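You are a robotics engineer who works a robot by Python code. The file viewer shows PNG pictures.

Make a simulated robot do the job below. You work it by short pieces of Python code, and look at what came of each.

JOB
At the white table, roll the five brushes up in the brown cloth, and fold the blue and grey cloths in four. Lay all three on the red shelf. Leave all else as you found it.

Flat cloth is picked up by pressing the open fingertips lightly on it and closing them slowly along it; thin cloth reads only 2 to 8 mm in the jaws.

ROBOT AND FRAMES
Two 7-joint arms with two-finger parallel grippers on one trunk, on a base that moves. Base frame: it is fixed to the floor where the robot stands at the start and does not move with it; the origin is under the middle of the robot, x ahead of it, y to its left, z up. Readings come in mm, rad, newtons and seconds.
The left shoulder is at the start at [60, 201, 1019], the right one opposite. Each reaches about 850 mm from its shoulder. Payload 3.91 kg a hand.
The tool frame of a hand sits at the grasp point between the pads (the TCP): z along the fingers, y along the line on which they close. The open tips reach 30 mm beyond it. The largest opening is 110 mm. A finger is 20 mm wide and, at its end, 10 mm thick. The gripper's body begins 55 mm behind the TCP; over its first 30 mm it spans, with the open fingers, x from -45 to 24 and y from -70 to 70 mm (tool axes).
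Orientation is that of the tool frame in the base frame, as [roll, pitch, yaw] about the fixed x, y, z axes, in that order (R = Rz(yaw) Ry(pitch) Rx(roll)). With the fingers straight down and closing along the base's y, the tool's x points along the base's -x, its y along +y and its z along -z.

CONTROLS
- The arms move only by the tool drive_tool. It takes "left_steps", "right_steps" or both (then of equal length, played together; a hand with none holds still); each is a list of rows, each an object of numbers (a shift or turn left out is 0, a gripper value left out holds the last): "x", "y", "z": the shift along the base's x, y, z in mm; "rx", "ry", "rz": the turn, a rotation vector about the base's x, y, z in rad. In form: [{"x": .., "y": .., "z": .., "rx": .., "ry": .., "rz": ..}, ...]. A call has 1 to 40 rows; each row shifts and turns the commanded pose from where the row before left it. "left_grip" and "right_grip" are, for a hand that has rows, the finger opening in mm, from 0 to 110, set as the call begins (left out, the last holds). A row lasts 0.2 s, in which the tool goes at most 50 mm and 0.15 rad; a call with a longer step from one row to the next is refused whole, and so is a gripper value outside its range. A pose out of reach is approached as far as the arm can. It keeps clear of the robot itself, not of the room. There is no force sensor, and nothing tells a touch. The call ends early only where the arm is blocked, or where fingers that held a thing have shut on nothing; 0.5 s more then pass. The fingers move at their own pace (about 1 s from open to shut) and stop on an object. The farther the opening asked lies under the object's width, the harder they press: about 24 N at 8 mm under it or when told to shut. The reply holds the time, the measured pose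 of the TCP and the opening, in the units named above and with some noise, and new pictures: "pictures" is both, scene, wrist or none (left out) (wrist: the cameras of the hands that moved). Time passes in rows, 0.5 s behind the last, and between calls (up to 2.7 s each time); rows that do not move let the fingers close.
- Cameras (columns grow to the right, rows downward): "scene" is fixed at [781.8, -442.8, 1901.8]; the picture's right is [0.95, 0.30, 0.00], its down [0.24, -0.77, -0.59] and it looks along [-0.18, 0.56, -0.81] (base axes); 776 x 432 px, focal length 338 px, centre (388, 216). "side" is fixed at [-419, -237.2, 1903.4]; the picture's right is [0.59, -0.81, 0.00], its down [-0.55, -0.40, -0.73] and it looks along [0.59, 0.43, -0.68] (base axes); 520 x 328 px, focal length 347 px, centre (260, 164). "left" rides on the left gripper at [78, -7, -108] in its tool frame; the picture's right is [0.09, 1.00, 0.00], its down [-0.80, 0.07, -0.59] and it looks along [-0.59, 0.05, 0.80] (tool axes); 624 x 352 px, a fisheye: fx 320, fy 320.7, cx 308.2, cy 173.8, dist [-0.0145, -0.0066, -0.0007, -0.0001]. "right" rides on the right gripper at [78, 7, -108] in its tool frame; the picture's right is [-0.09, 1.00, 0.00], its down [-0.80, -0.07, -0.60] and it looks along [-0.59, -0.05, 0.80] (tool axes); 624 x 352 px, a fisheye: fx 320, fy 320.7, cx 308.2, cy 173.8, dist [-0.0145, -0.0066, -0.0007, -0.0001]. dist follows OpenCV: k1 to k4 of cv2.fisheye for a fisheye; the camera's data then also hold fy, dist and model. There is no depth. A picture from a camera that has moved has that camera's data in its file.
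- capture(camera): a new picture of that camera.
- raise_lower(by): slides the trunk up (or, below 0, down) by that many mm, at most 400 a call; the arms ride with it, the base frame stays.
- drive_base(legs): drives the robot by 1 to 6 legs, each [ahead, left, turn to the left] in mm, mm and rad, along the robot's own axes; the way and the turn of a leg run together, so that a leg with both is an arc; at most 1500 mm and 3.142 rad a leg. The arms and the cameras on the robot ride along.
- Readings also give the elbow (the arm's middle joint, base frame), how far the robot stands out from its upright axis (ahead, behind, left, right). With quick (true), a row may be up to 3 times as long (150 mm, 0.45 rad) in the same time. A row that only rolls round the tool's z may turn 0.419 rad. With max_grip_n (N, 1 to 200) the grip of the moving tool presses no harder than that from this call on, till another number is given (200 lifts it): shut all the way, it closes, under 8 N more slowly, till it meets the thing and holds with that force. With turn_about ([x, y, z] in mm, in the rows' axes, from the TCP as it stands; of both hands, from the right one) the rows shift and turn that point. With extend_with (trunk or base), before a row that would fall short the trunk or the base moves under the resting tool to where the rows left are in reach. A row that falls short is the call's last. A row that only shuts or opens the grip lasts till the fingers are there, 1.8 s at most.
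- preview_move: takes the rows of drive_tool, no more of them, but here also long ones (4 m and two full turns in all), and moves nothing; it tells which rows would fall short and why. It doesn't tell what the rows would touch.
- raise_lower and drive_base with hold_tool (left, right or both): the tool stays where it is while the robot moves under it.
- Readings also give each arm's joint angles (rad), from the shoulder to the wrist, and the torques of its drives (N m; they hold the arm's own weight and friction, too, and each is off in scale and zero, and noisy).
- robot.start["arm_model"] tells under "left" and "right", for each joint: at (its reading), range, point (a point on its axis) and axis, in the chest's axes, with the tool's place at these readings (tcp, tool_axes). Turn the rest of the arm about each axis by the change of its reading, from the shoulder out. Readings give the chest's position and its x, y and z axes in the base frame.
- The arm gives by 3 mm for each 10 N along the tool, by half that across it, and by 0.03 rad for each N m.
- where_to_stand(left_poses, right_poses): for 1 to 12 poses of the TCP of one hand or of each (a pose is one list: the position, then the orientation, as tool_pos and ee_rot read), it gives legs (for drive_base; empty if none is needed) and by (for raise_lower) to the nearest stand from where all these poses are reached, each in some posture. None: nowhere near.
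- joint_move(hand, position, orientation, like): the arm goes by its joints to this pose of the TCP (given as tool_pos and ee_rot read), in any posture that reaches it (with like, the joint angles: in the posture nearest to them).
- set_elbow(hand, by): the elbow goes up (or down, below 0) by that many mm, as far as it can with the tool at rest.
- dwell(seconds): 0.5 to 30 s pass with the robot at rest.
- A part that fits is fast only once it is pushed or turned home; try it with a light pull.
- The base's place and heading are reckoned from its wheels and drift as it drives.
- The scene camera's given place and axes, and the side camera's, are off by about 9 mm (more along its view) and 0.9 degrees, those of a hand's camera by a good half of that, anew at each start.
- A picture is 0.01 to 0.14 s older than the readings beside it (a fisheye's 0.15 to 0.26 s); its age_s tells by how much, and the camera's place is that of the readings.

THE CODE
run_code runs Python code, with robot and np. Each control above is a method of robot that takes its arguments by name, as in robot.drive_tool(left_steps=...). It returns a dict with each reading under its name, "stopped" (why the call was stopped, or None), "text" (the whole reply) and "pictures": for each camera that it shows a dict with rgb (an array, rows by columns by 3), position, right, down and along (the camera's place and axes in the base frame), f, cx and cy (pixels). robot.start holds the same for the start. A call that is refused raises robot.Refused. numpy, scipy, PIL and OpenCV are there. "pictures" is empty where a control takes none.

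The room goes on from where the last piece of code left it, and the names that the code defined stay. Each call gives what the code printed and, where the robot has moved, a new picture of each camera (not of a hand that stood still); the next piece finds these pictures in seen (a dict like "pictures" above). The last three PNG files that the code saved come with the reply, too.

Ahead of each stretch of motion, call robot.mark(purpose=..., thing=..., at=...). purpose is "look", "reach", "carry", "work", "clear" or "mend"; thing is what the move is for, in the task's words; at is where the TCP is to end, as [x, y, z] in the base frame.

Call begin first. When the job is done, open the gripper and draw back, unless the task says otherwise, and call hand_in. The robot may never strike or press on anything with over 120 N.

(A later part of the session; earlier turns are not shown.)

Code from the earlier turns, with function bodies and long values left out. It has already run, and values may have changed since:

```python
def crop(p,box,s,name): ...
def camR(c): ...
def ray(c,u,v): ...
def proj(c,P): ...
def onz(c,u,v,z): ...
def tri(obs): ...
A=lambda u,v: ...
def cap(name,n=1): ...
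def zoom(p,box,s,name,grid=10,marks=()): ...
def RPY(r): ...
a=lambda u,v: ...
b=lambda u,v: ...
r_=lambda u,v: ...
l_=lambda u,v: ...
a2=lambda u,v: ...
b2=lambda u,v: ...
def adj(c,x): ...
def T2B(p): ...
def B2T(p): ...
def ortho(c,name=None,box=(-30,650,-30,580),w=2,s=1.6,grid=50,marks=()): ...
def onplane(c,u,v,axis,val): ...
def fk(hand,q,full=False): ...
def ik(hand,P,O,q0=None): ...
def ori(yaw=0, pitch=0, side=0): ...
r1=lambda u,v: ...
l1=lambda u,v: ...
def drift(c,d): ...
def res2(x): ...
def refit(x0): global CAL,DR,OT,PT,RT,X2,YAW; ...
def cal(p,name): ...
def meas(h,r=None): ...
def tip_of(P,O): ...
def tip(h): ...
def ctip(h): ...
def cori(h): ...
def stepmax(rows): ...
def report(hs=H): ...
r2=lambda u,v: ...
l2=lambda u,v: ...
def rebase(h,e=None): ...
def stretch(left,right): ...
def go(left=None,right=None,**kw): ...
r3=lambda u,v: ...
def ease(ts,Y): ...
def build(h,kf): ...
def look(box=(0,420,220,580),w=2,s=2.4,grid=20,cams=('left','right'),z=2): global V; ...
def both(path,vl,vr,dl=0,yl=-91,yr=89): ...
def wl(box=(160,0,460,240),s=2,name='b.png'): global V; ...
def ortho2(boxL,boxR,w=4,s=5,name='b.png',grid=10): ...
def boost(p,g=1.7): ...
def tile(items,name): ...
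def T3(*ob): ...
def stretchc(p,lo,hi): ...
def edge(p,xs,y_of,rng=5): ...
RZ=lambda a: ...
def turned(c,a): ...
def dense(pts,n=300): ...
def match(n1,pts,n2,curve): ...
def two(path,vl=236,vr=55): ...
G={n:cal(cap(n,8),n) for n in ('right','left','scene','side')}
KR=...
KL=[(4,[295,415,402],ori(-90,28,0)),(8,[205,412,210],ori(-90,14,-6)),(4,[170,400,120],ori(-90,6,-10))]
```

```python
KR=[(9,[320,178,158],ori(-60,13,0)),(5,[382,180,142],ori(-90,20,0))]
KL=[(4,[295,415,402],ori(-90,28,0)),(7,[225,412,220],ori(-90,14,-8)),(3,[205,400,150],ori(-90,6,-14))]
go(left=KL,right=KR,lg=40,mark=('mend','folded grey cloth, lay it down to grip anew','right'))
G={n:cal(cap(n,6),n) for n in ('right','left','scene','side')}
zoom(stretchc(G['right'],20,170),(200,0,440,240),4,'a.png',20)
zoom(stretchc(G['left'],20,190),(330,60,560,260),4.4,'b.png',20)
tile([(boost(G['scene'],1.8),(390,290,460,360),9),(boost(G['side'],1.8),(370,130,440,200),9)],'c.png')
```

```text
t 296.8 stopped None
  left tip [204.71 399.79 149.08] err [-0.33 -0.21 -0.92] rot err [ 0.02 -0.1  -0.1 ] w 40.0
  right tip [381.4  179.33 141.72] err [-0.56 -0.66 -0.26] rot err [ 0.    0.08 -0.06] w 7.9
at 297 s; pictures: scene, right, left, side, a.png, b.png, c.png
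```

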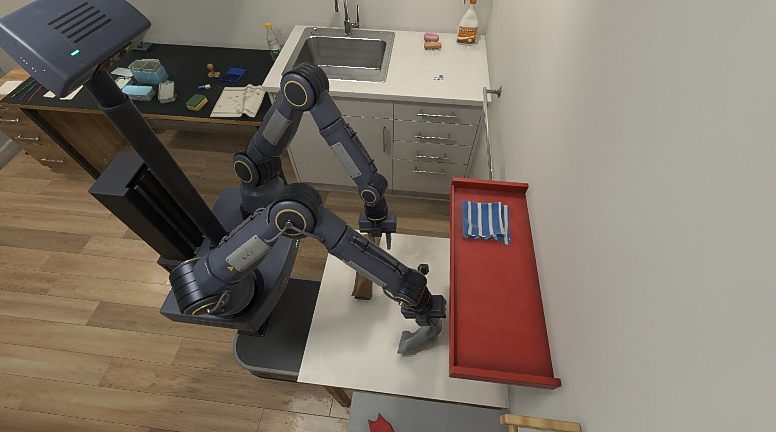

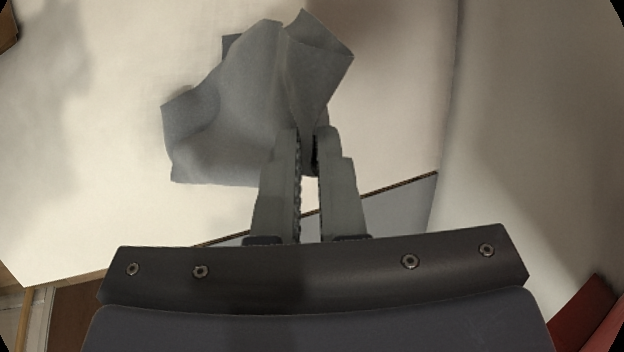

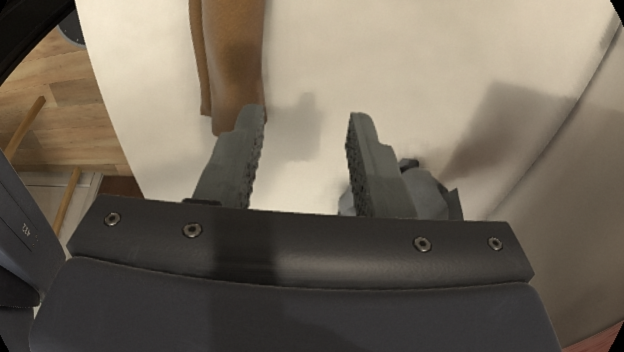

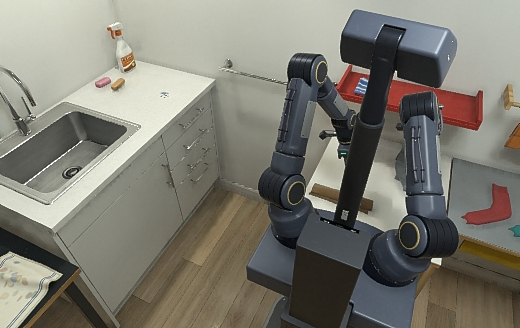

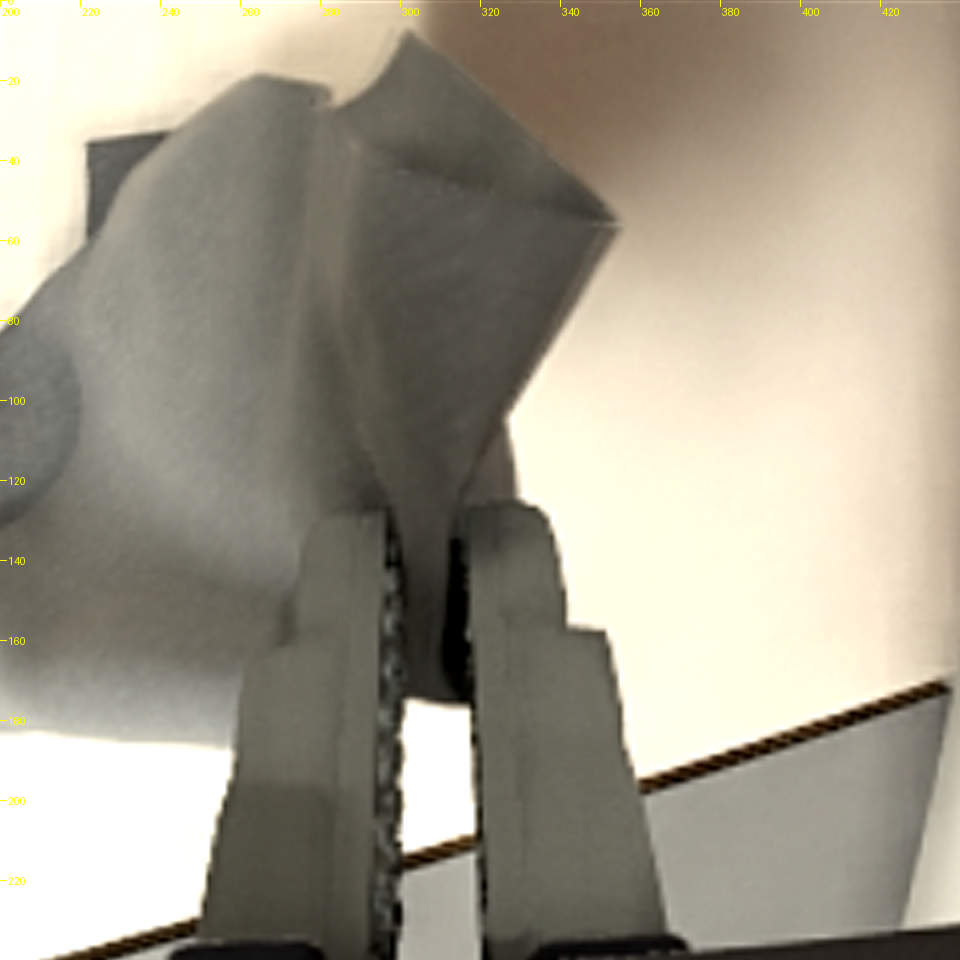

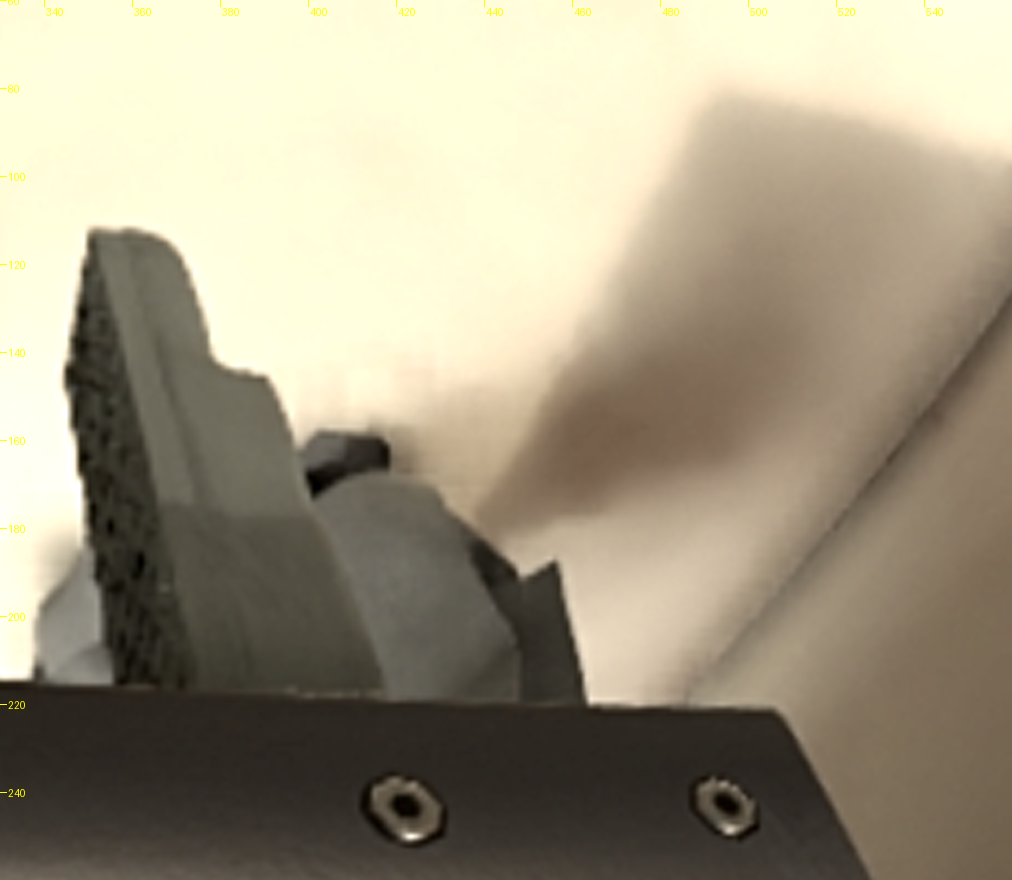

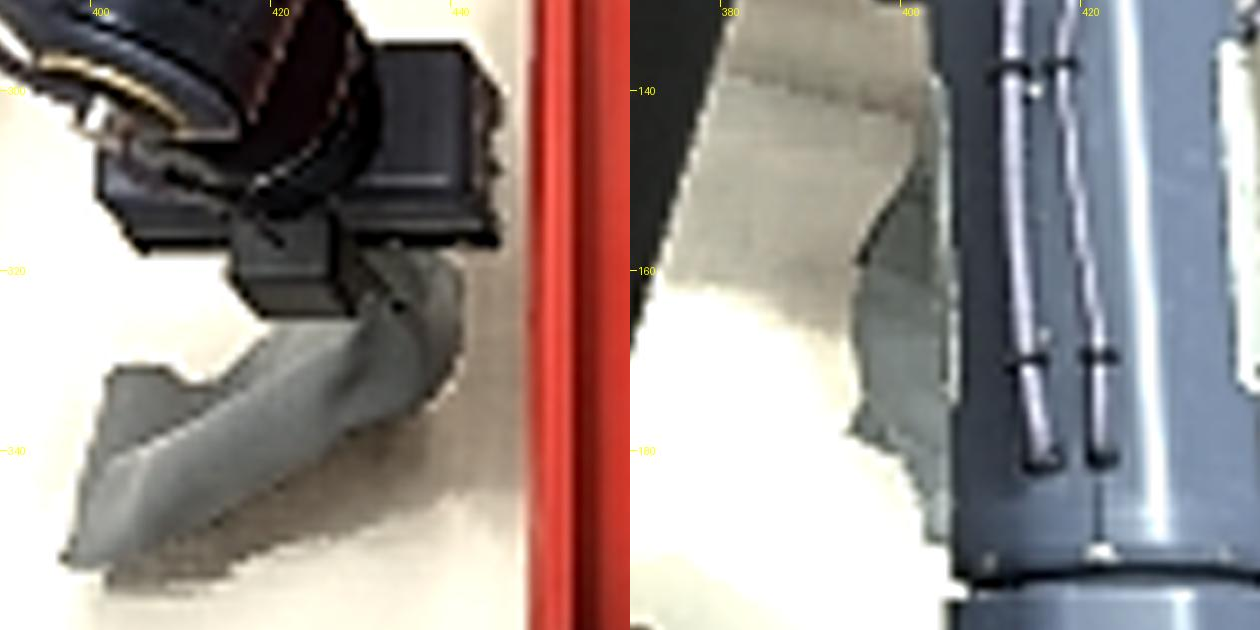

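```python
G={n:cal(cap(n,10),n) for n in ('right','left','scene','side')}
T3(('right',171,181),('scene',397,352))
T3(('right',161,104),('scene',402,331))
T3(('right',161,104),('side',394.5,178))
T3(('right',222,36),('left',400,163))
T3(('right',355,57),('left',462,225))
zoom(stretchc(G['right'],30,170),(150,0,370,200),4.8,'a.png',10)
zoom(stretchc(G['scene'],30,170),(390,310,450,362),16,'b.png',5)
```

```text
(('right', 171, 181), ('scene', 397, 352)) [287.44 109.09  27.24] [0.0, 0.0]
(('right', 161, 104), ('scene', 402, 331)) [298.07 176.85  15.52] [0.9, 0.9]
(('right', 161, 104), ('side', 394.5, 178)) [304.31 207.64  62.66] [15.0, 15.0]
(('right', 222, 36), ('left', 400, 163)) [358.27 216.85   7.59] [2.4, 2.4]
(('right', 355, 57), ('left', 462, 225)) [427.62 205.34  99.11] [3.5, 3.5]
at 297 s; pictures: a.png, b.png
```

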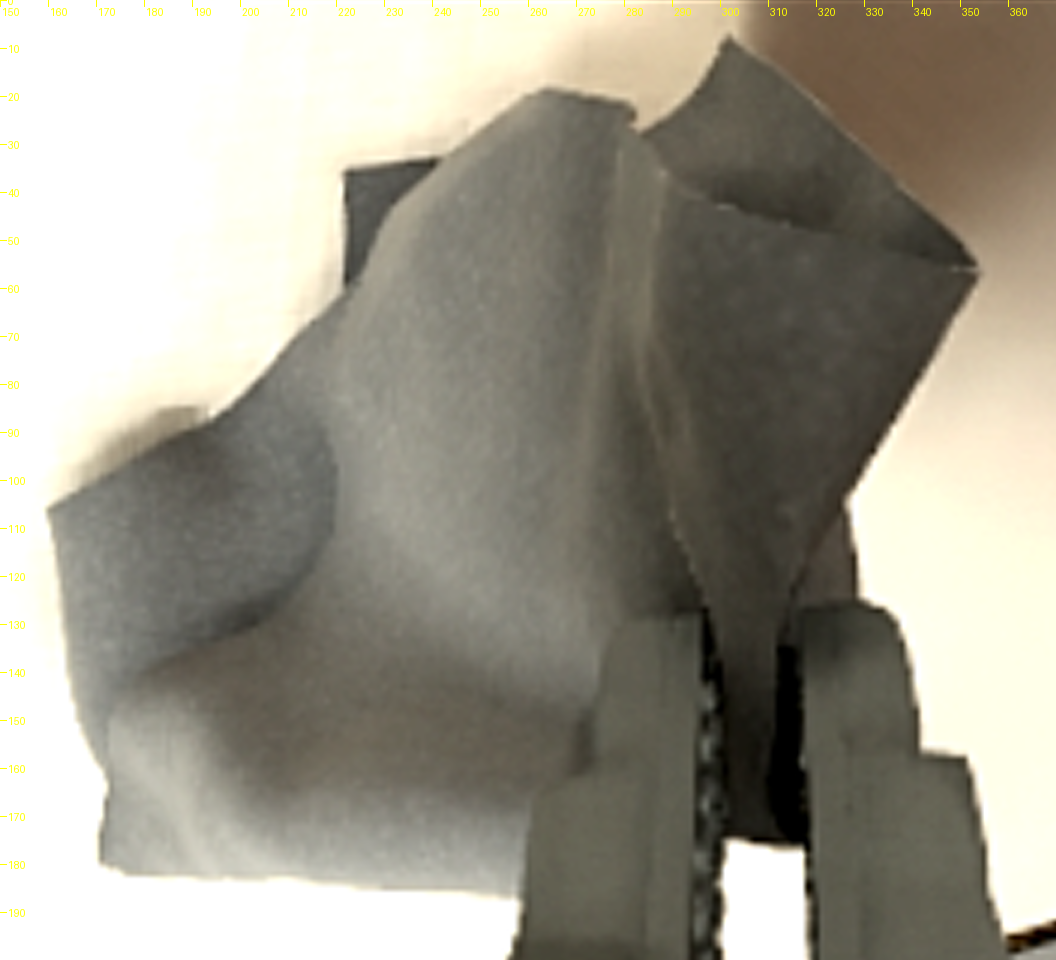

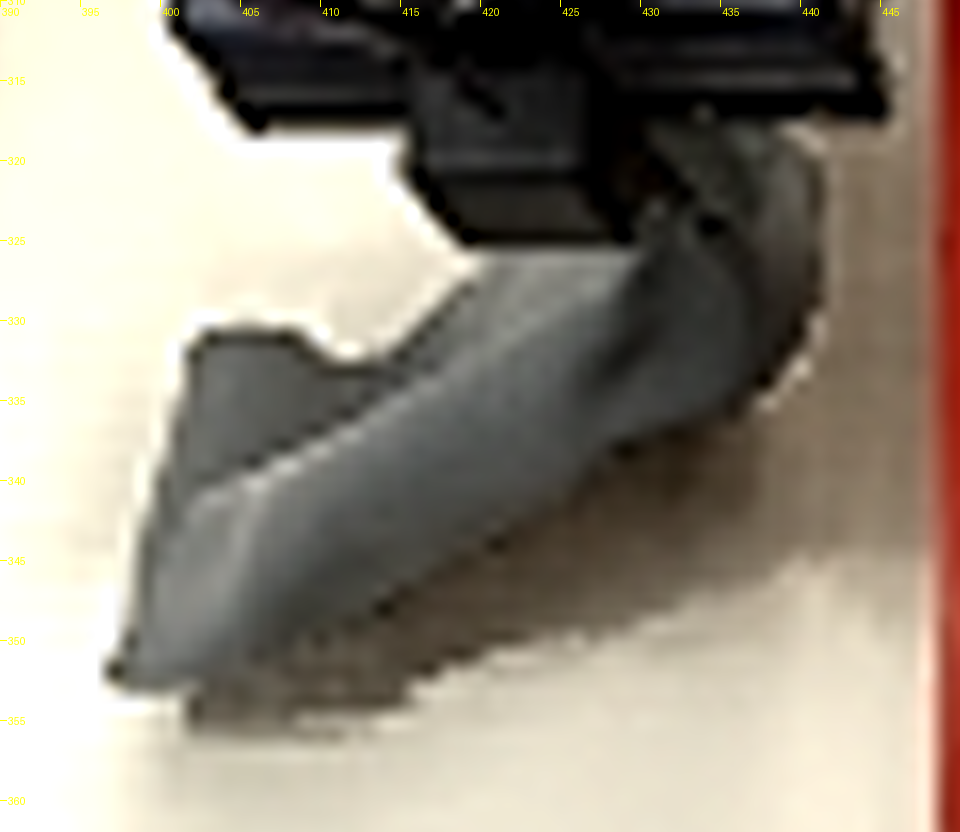

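```python
KR=[(3,[340,175,185],ori(-90,18,0)),(4,[275,160,270],ori(-90,14,0)),(4,[240,150,330],ori(-90,10,0)),(3,None,None)]
KL=[(11,[235,400,205],ori(-90,0,-72)),(3,None,None)]
r=go(left=KL,right=KR,preview=True)
if 'every row' in r['text']:
    go(left=KL,right=KR,mark=('mend','grey cloth, came undone','left'))
```

```text
{'left': (np.float64(7.4), np.float64(0.138)), 'right': (np.float64(28.9), np.float64(0.023))} 14
every row is in reach
t 300.7 stopped None
  left tip [235.21 400.14 204.07] err [ 0.1   0.14 -0.94] rot err [-0.02 -0.1   0.18] w 40.0
  right tip [239.63 150.18 329.47] err [-0.31  0.25 -0.52] rot err [-0.11  0.11 -0.06] w 7.9
at 301 s; pictures: scene, right, left, side
```

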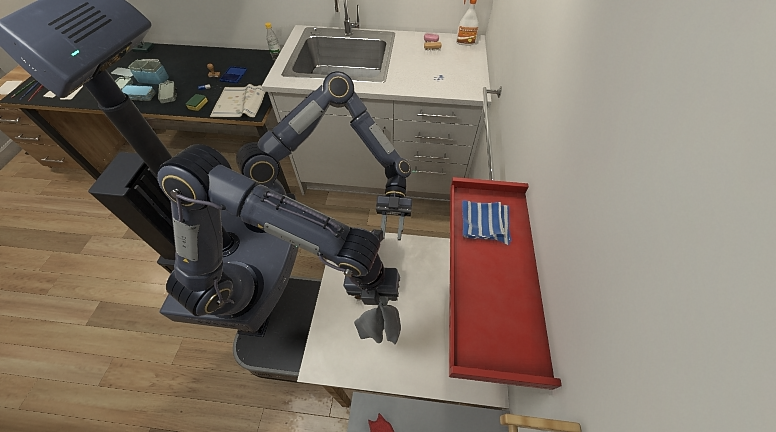

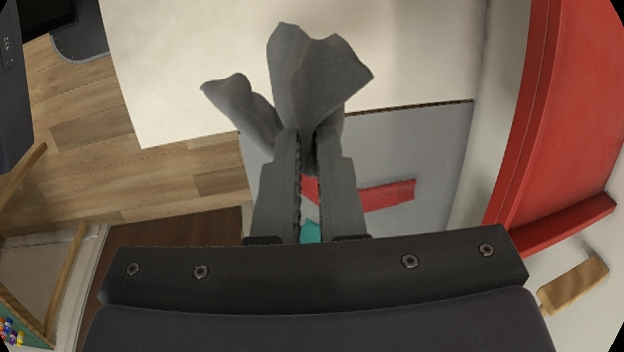

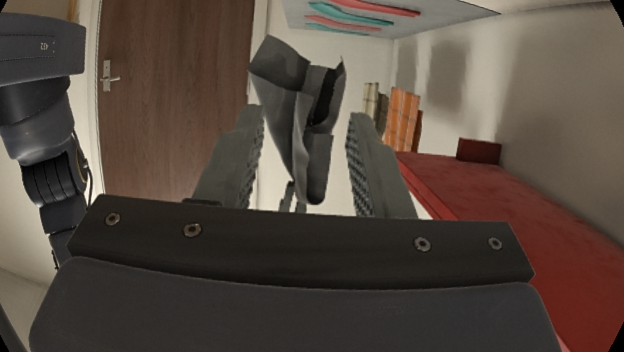

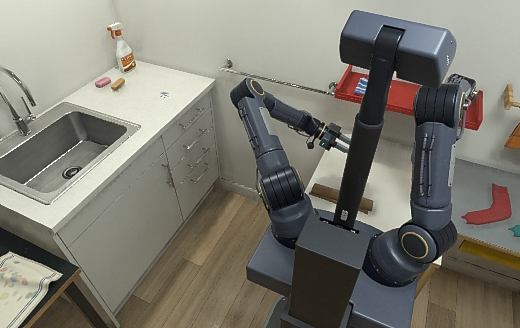

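```python
G={n:cal(cap(n,8),n) for n in ('right','left','scene','side')}
zoom(stretchc(G['right'],20,170),(180,0,440,220),4,'a.png',20)
zoom(stretchc(G['left'],20,190),(220,0,420,220),4.6,'b.png',20)
tile([(boost(G['scene'],1.8),(345,280,425,370),8),(boost(G['side'],1.8),(375,125,450,215),8)],'c.png')
```

```text
at 301 s; pictures: a.png, b.png, c.png
```

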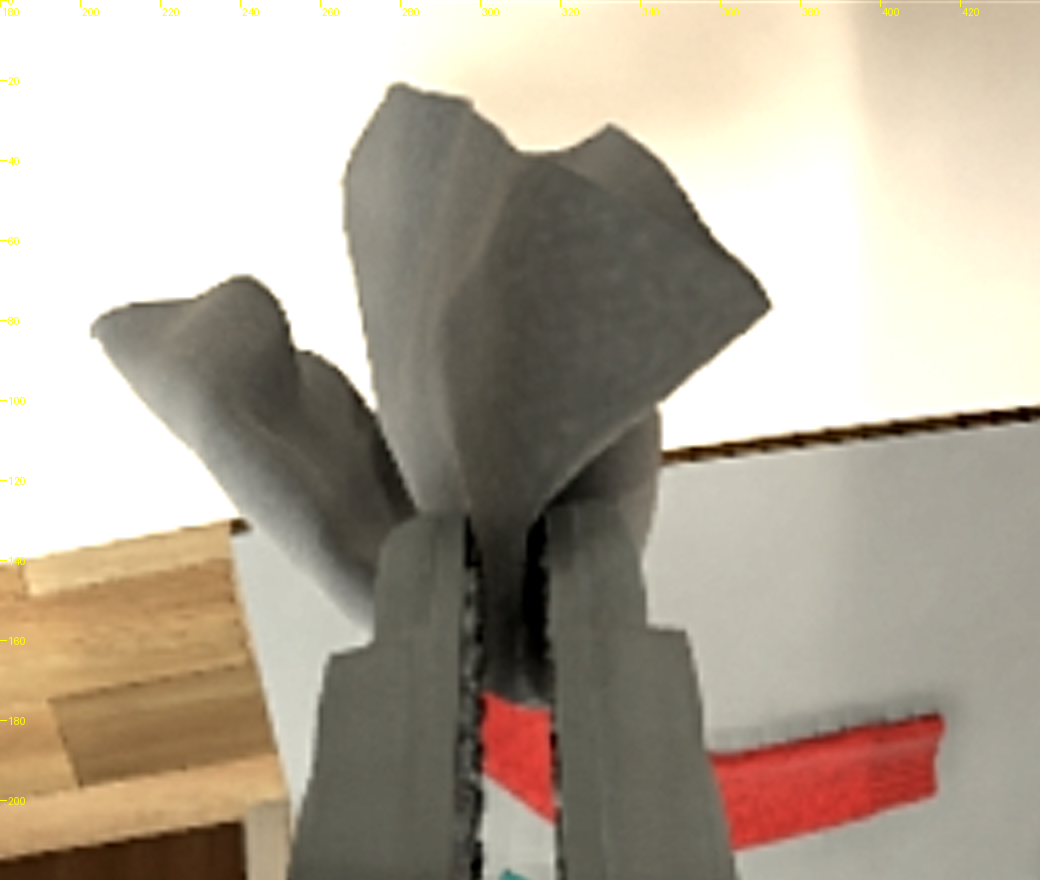

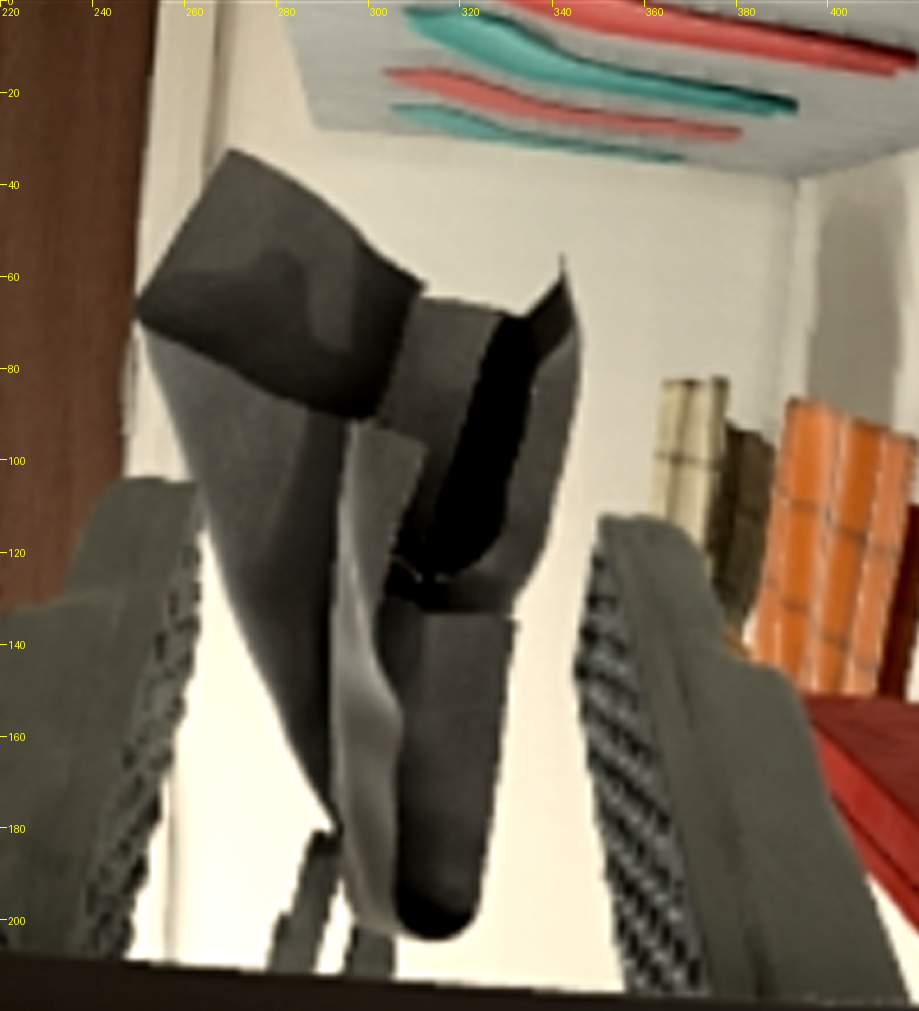

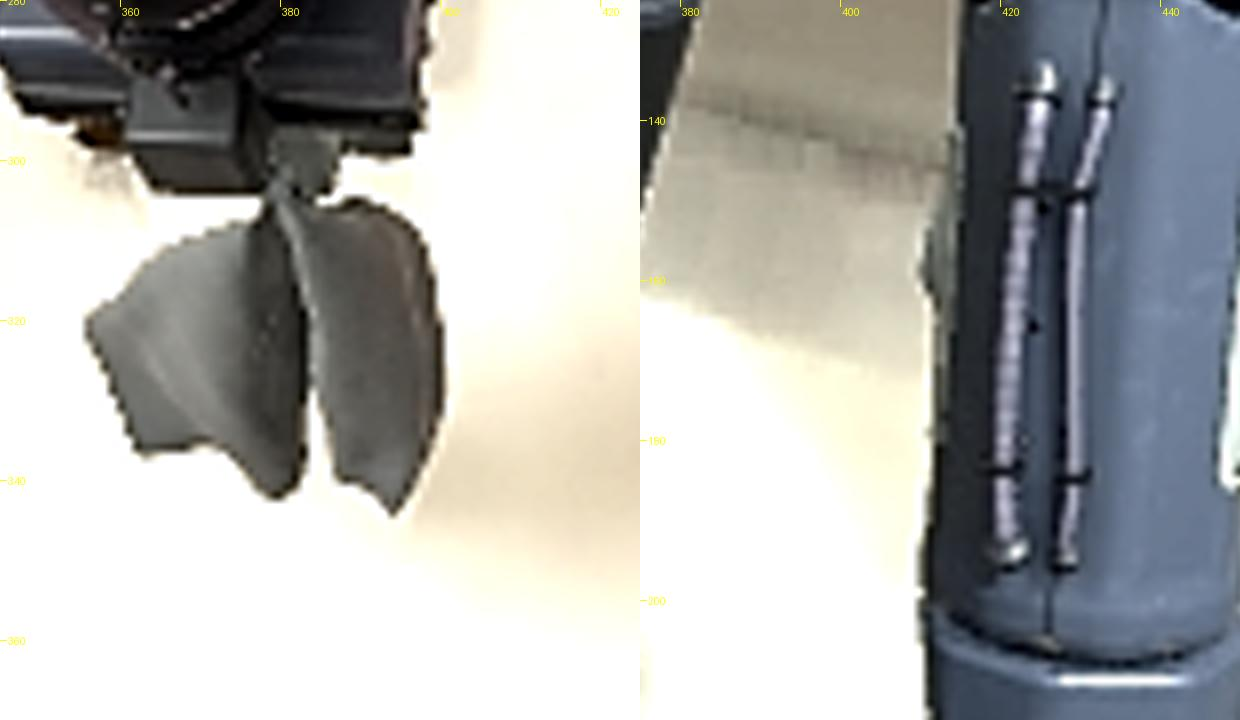

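```python
T3(('left',312,96),('right',297,25))
T3(('left',296,91),('right',279,21))
T3(('left',332,135),('right',373,77))
T3(('left',332,135),('right',333,31))
T3(('left',270,33),('scene',362,337),('right',240,69))
T3(('left',342,56),('scene',394,344))
T3(('left',250,67),('scene',356,320),('right',203,81))
T3(('left',312,62),('scene',380,342))
T3(('left',303,153),('right',311,39))
zoom(stretchc(G['left'],10,130),(280,45,355,210),6.4,'b.png',10)
zoom(stretchc(G['right'],50,150),(255,10,385,135),8,'a.png',10)
```

```text
(('left', 312, 96), ('right', 297, 25)) [251.03 188.56 206.02] [5.3, 5.3]
(('left', 296, 91), ('right', 279, 21)) [235.02 193.37 201.35] [7.7, 7.7]
(('left', 332, 135), ('right', 373, 77)) [287.9  154.36 258.99] [11.9, 11.9]
(('left', 332, 135), ('right', 333, 31)) [273.86 188.85 248.81] [1.3, 1.3]
(('left', 270, 33), ('scene', 362, 337), ('right', 240, 69)) [190.42 125.03 123.9 ] [6.5, 11.1, 14.0]
(('left', 342, 56), ('scene', 394, 344)) [281.62 100.01 151.02] [4.6, 4.6]
(('left', 250, 67), ('scene', 356, 320), ('right', 203, 81)) [166.76 145.2  176.09] [0.4, 0.4, 0.8]
(('left', 312, 62), ('scene', 380, 342)) [242.19  97.2  163.67] [3.1, 3.1]
(('left', 303, 153), ('right', 311, 39)) [247.8  189.98 273.52] [7.2, 7.2]
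at 301 s; pictures: b.png, a.png
```

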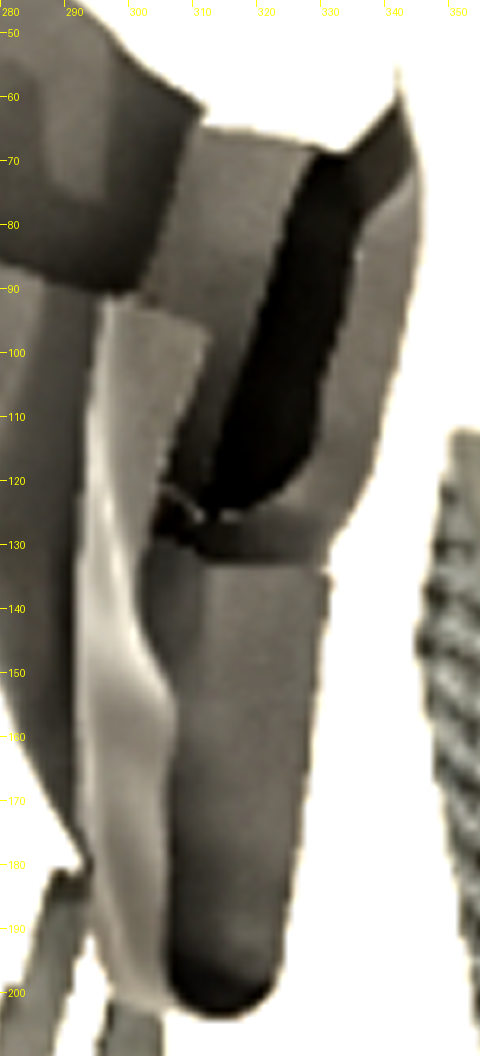

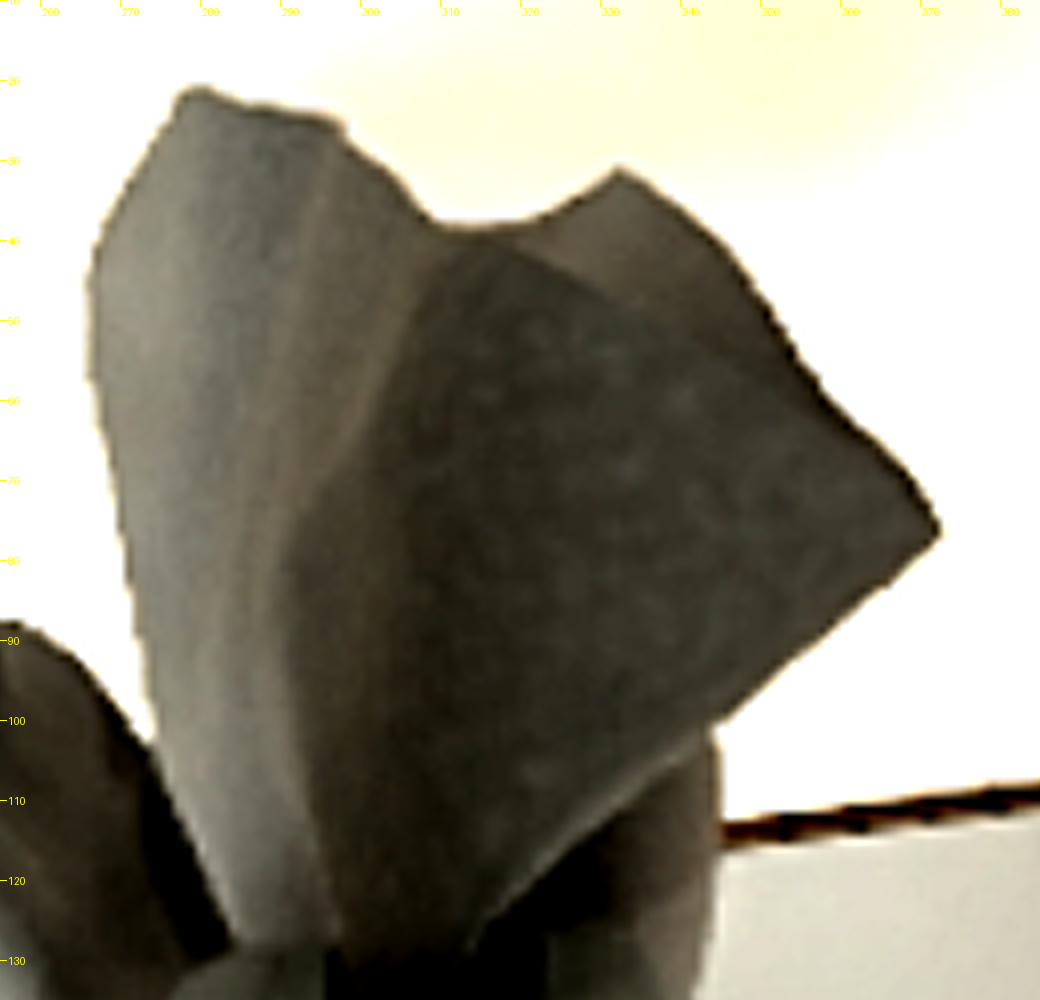

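```python
oLc=RZ(32)@ori(-90,0,-86)
KR=[(10,[240,150,390],RZ(-25)@ori(-90,10,0)),(2,None,None)]
KL=[(10,[138,222,200],oLc),(2,None,None)]
r=go(left=KL+[(4,[194,133,198],None)],right=KR,preview=True)
if 'every row' in r['text']:
    go(left=KL,right=KR,lg=40,mark=('reach','grey cloth, a corner','left'))
```

```text
{'left': (np.float64(36.2), np.float64(0.09)), 'right': (np.float64(8.9), np.float64(0.065))} 16
every row is in reach
t 303.7 stopped None
  left tip [137.94 220.61 199.6 ] err [-0.04 -1.37 -0.47] rot err [ 0.02 -0.27 -0.07] w 40.0
  right tip [240.19 150.23 389.59] err [ 0.16  0.3  -0.42] rot err [-0.15 -0.06  0.07] w 1.9
at 304 s; pictures: scene, right, left, side
```

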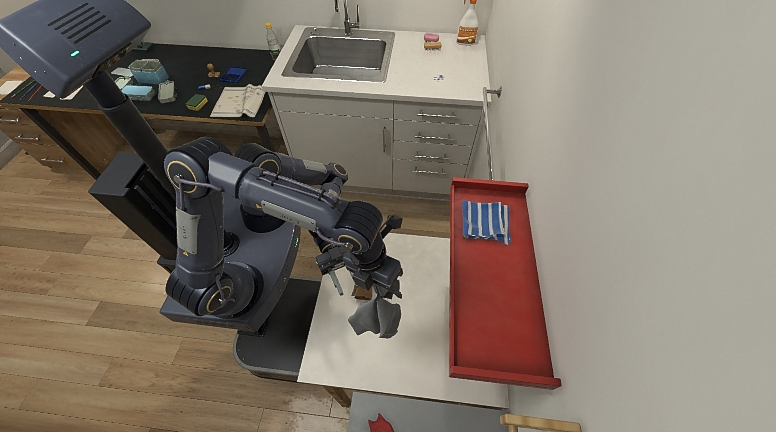

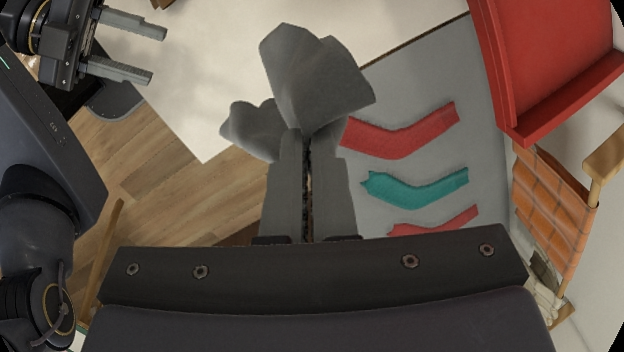

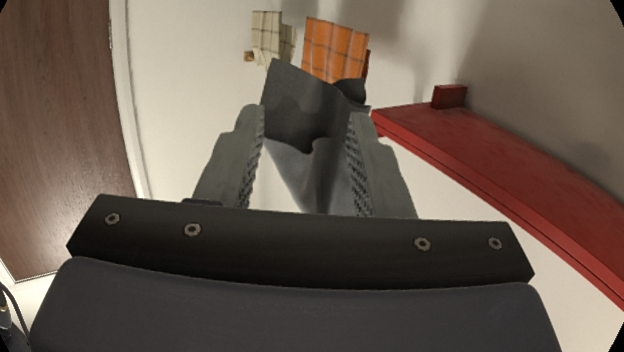

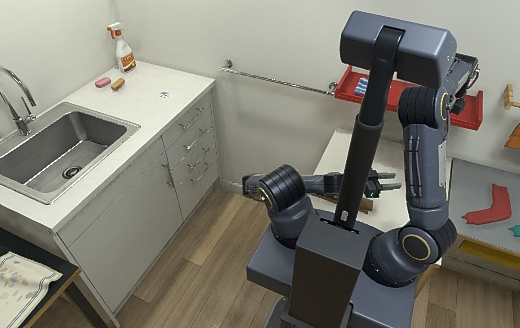

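```python
Gp=G
G={n:cal(cap(n,8),n) for n in ('right','left','scene','side')}
zoom(stretchc(G['right'],20,170),(180,0,440,220),4,'a.png',20)
zoom(stretchc(G['left'],10,170),(200,0,460,230),4.2,'b.png',20)
tile([(boost(G['scene'],1.8),(335,260,425,360),7),(boost(G['side'],1.8),(375,125,450,215),7)],'c.png')
```

```text
at 304 s; pictures: a.png, b.png, c.png
```

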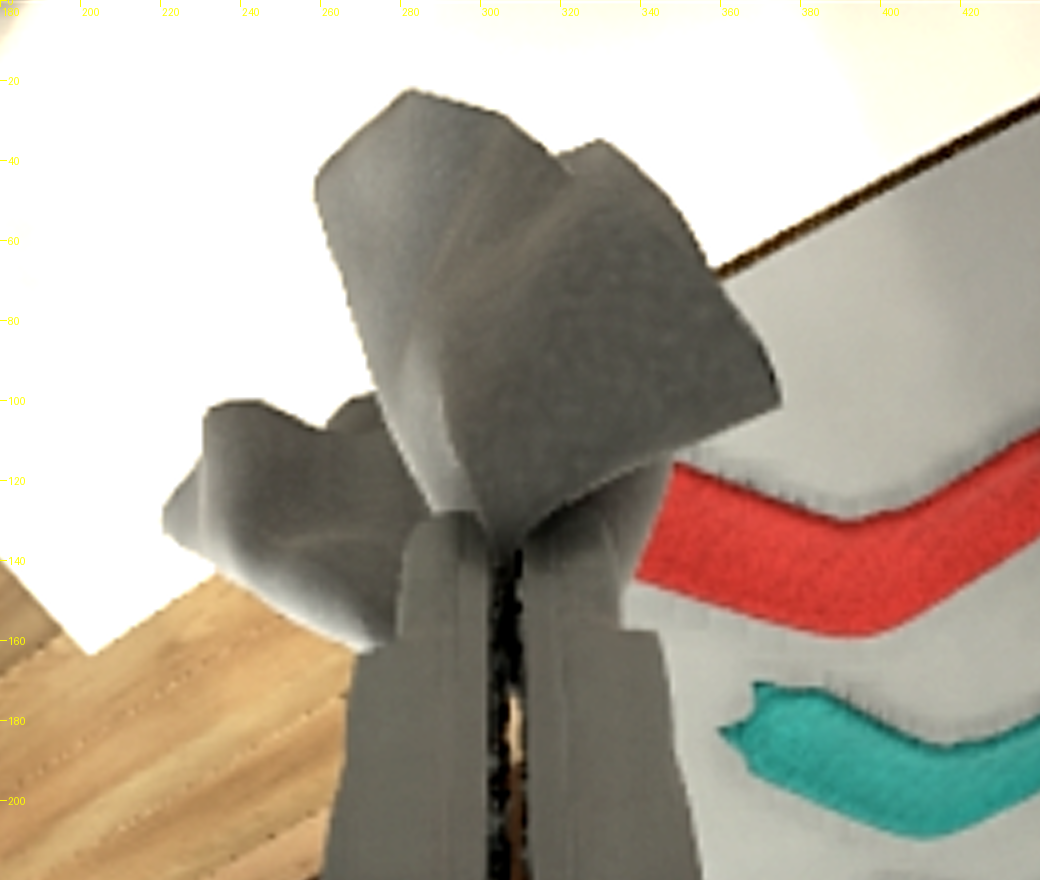

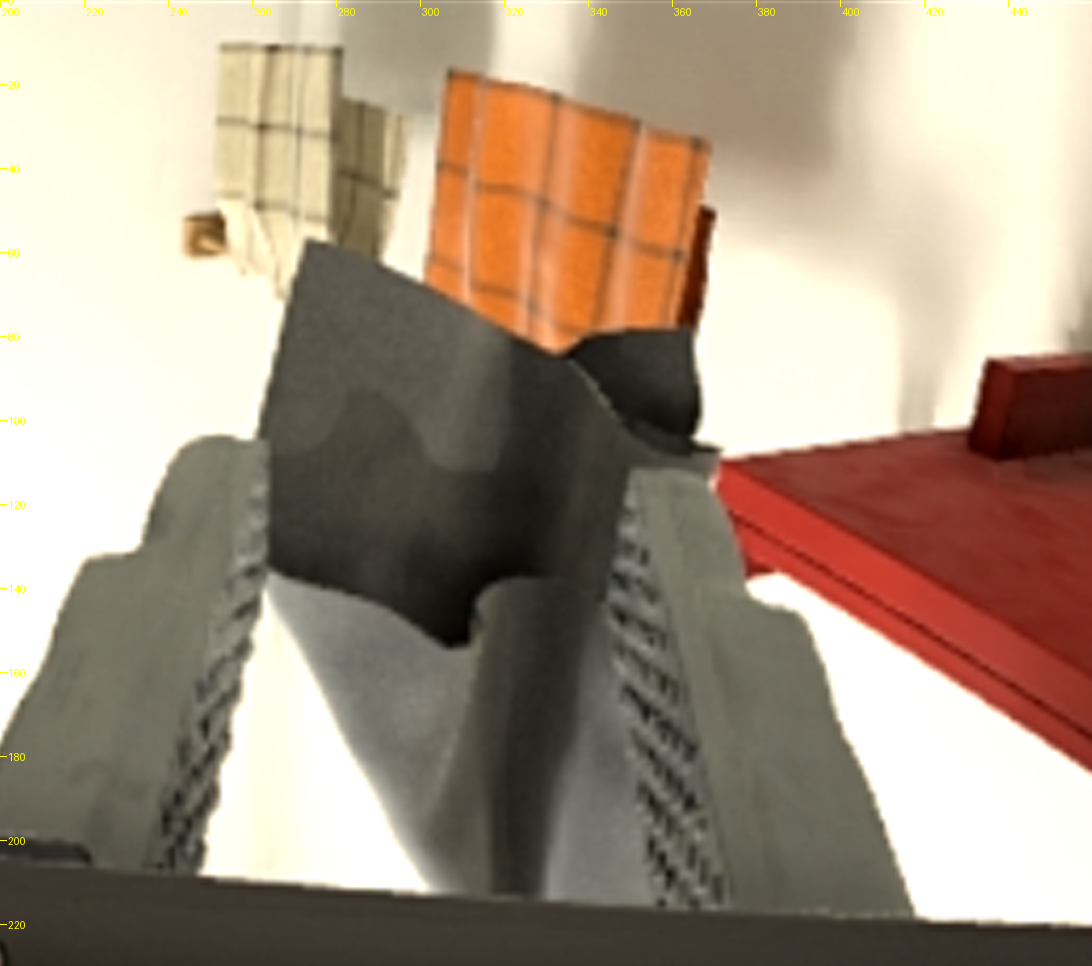

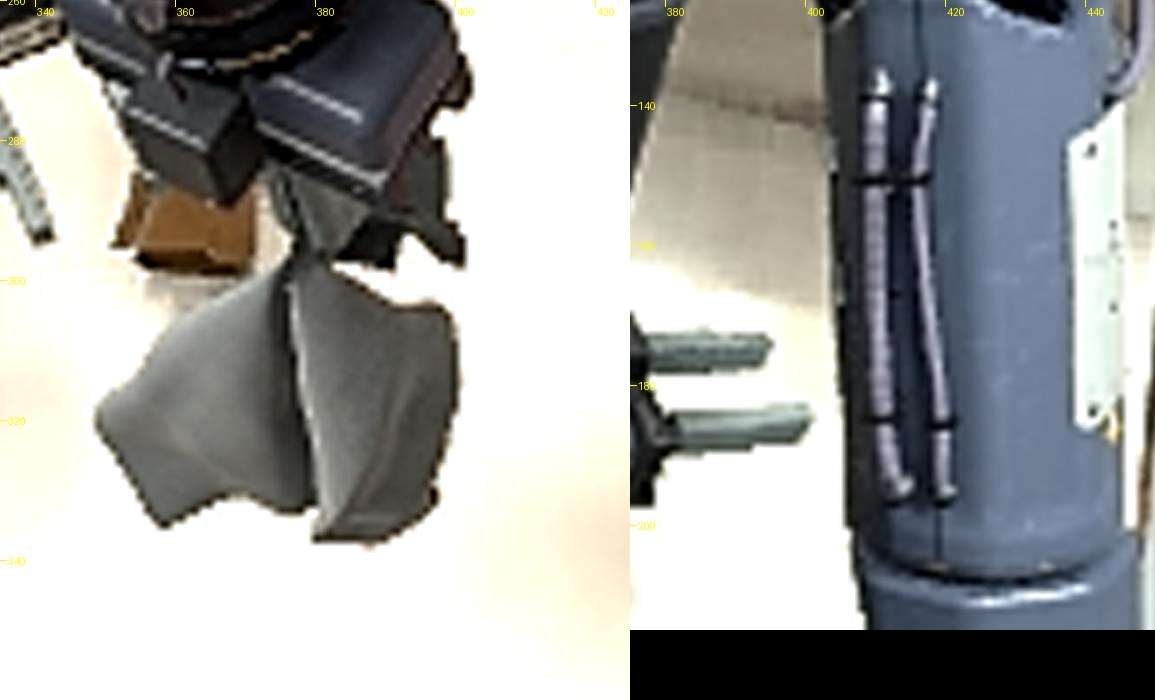

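```python
import linecache
G={n:cal(cap(n,6),n) for n in ('scene','side','left','right')}
report()
zoom(G['left'],(0,0,624,352),2,'a.png',40)
zoom(G['right'],(0,0,624,352),2,'b.png',40)
tile([(G['scene'],(300,230,440,380),5),(G['side'],(220,100,360,240),5)],'c.png')
```

```text
  left tip [137.94 220.61 199.6 ] err [-0.04 -1.37 -0.47] rot err [ 0.02 -0.27 -0.07] w 40.0
  right tip [240.19 150.23 389.59] err [ 0.16  0.3  -0.42] rot err [-0.15 -0.06  0.07] w 1.9
at 304 s; pictures: a.png, b.png, c.png
```

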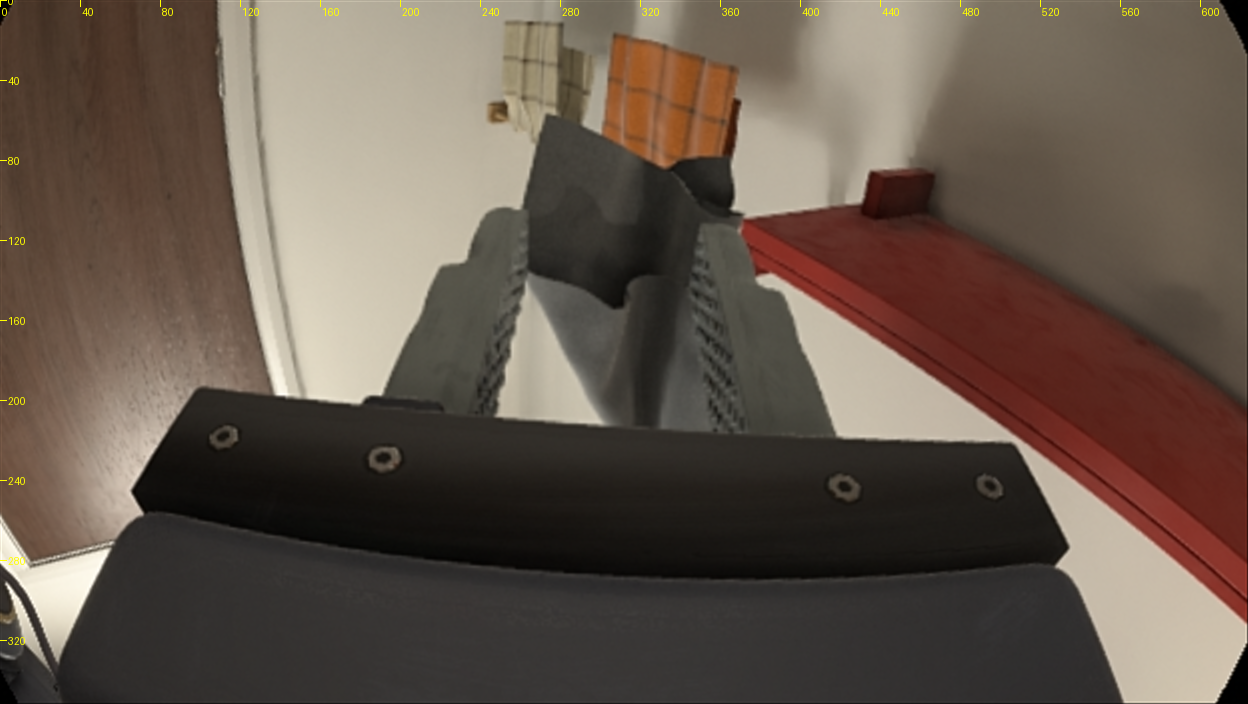

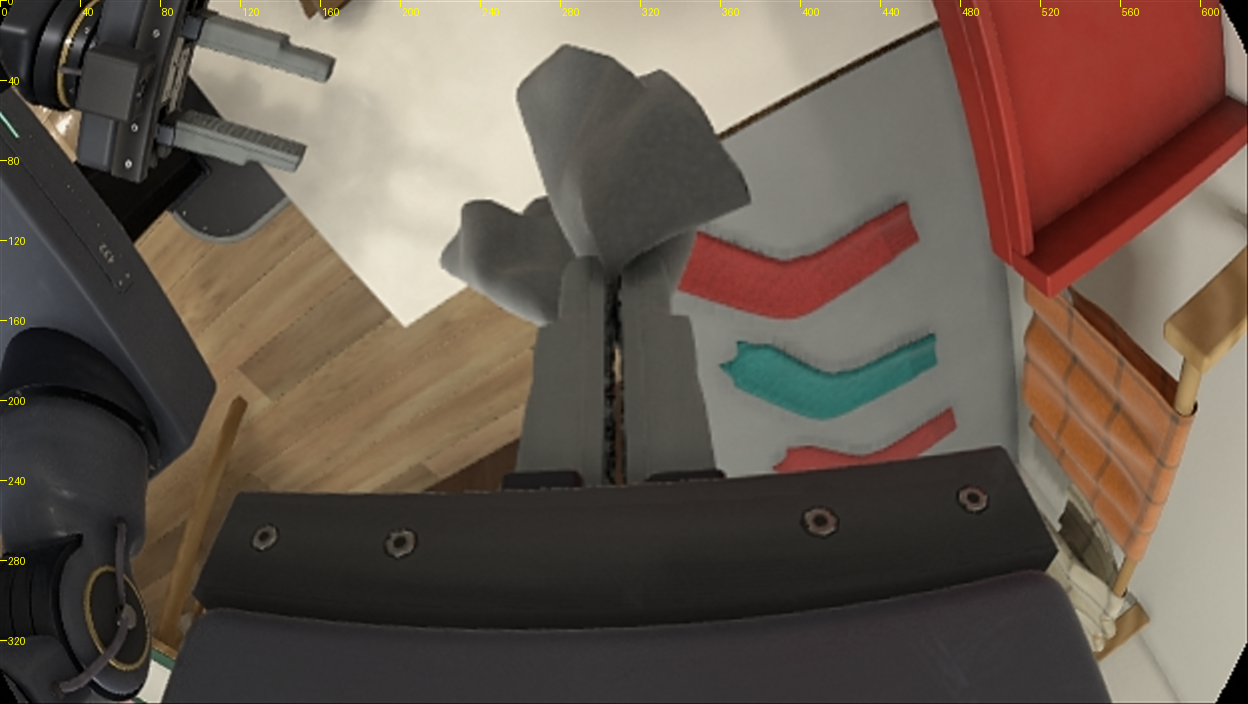

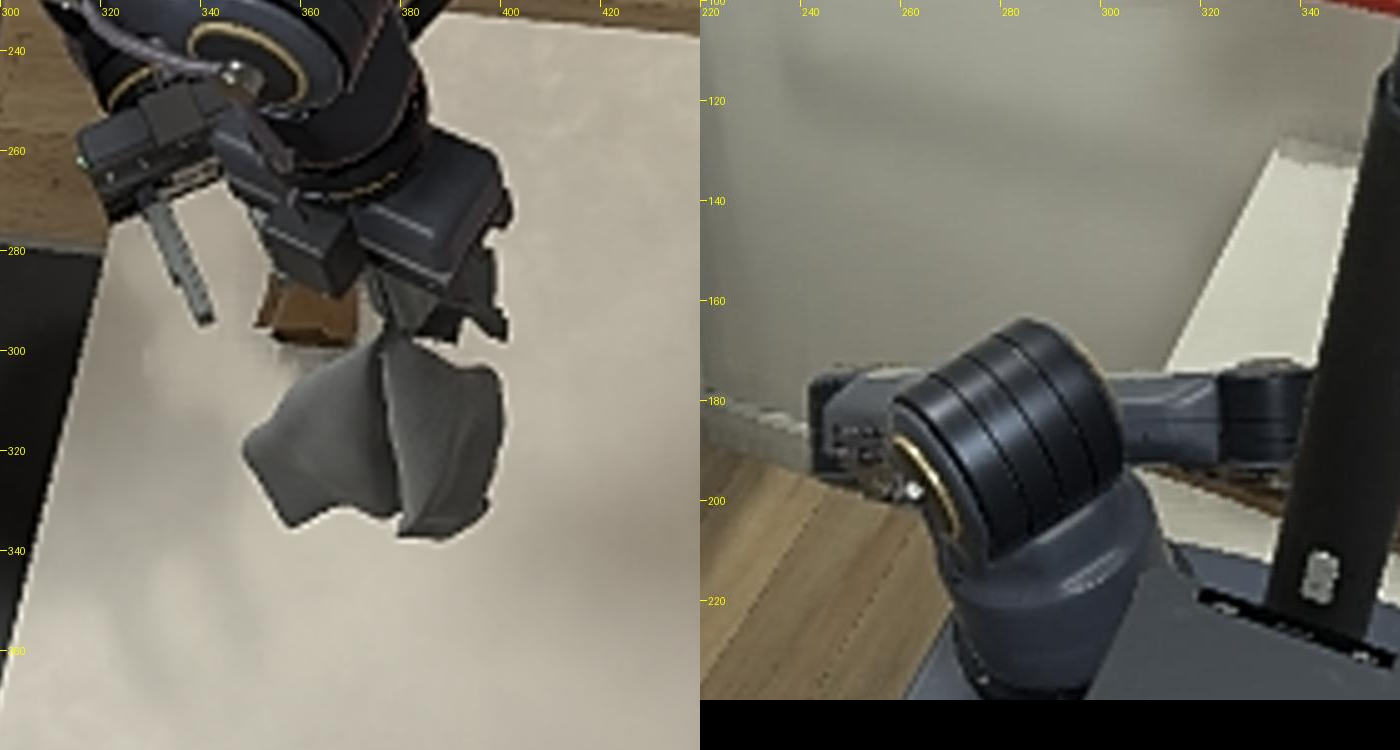

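```python
T3(('left',273,57),('scene',358.3,335.3))
T3(('left',263,136),('scene',348.5,319.5))
T3(('left',263,136),('right',221,131))
T3(('scene',348.5,319.5),('right',221,131))
T3(('left',273,57),('right',236,101))
T3(('scene',358.3,335.3),('right',236,101))
tile([(stretchc(G['left'],20,150),(240,40,400,220),4.5),(stretchc(G['right'],40,200),(200,10,390,180),4)],'a.png')
zoom(stretchc(G['scene'],30,190),(340,285,410,345),14,'b.png',10)
```

```text
(('left', 273, 57), ('scene', 358.3, 335.3)) [180.34  99.71 192.83] [1.1, 1.1]
(('left', 263, 136), ('scene', 348.5, 319.5)) [159.37 120.79 253.51] [2.4, 2.4]
(('left', 263, 136), ('right', 221, 131)) [159.66 128.11 249.86] [1.0, 1.0]
(('scene', 348.5, 319.5), ('right', 221, 131)) [155.7  124.26 238.2 ] [0.9, 0.9]
(('left', 273, 57), ('right', 236, 101)) [171.3  123.23 186.4 ] [3.7, 3.7]
(('scene', 358.3, 335.3), ('right', 236, 101)) [171.38 112.9  151.09] [5.3, 5.3]
at 304 s; pictures: a.png, b.png
```

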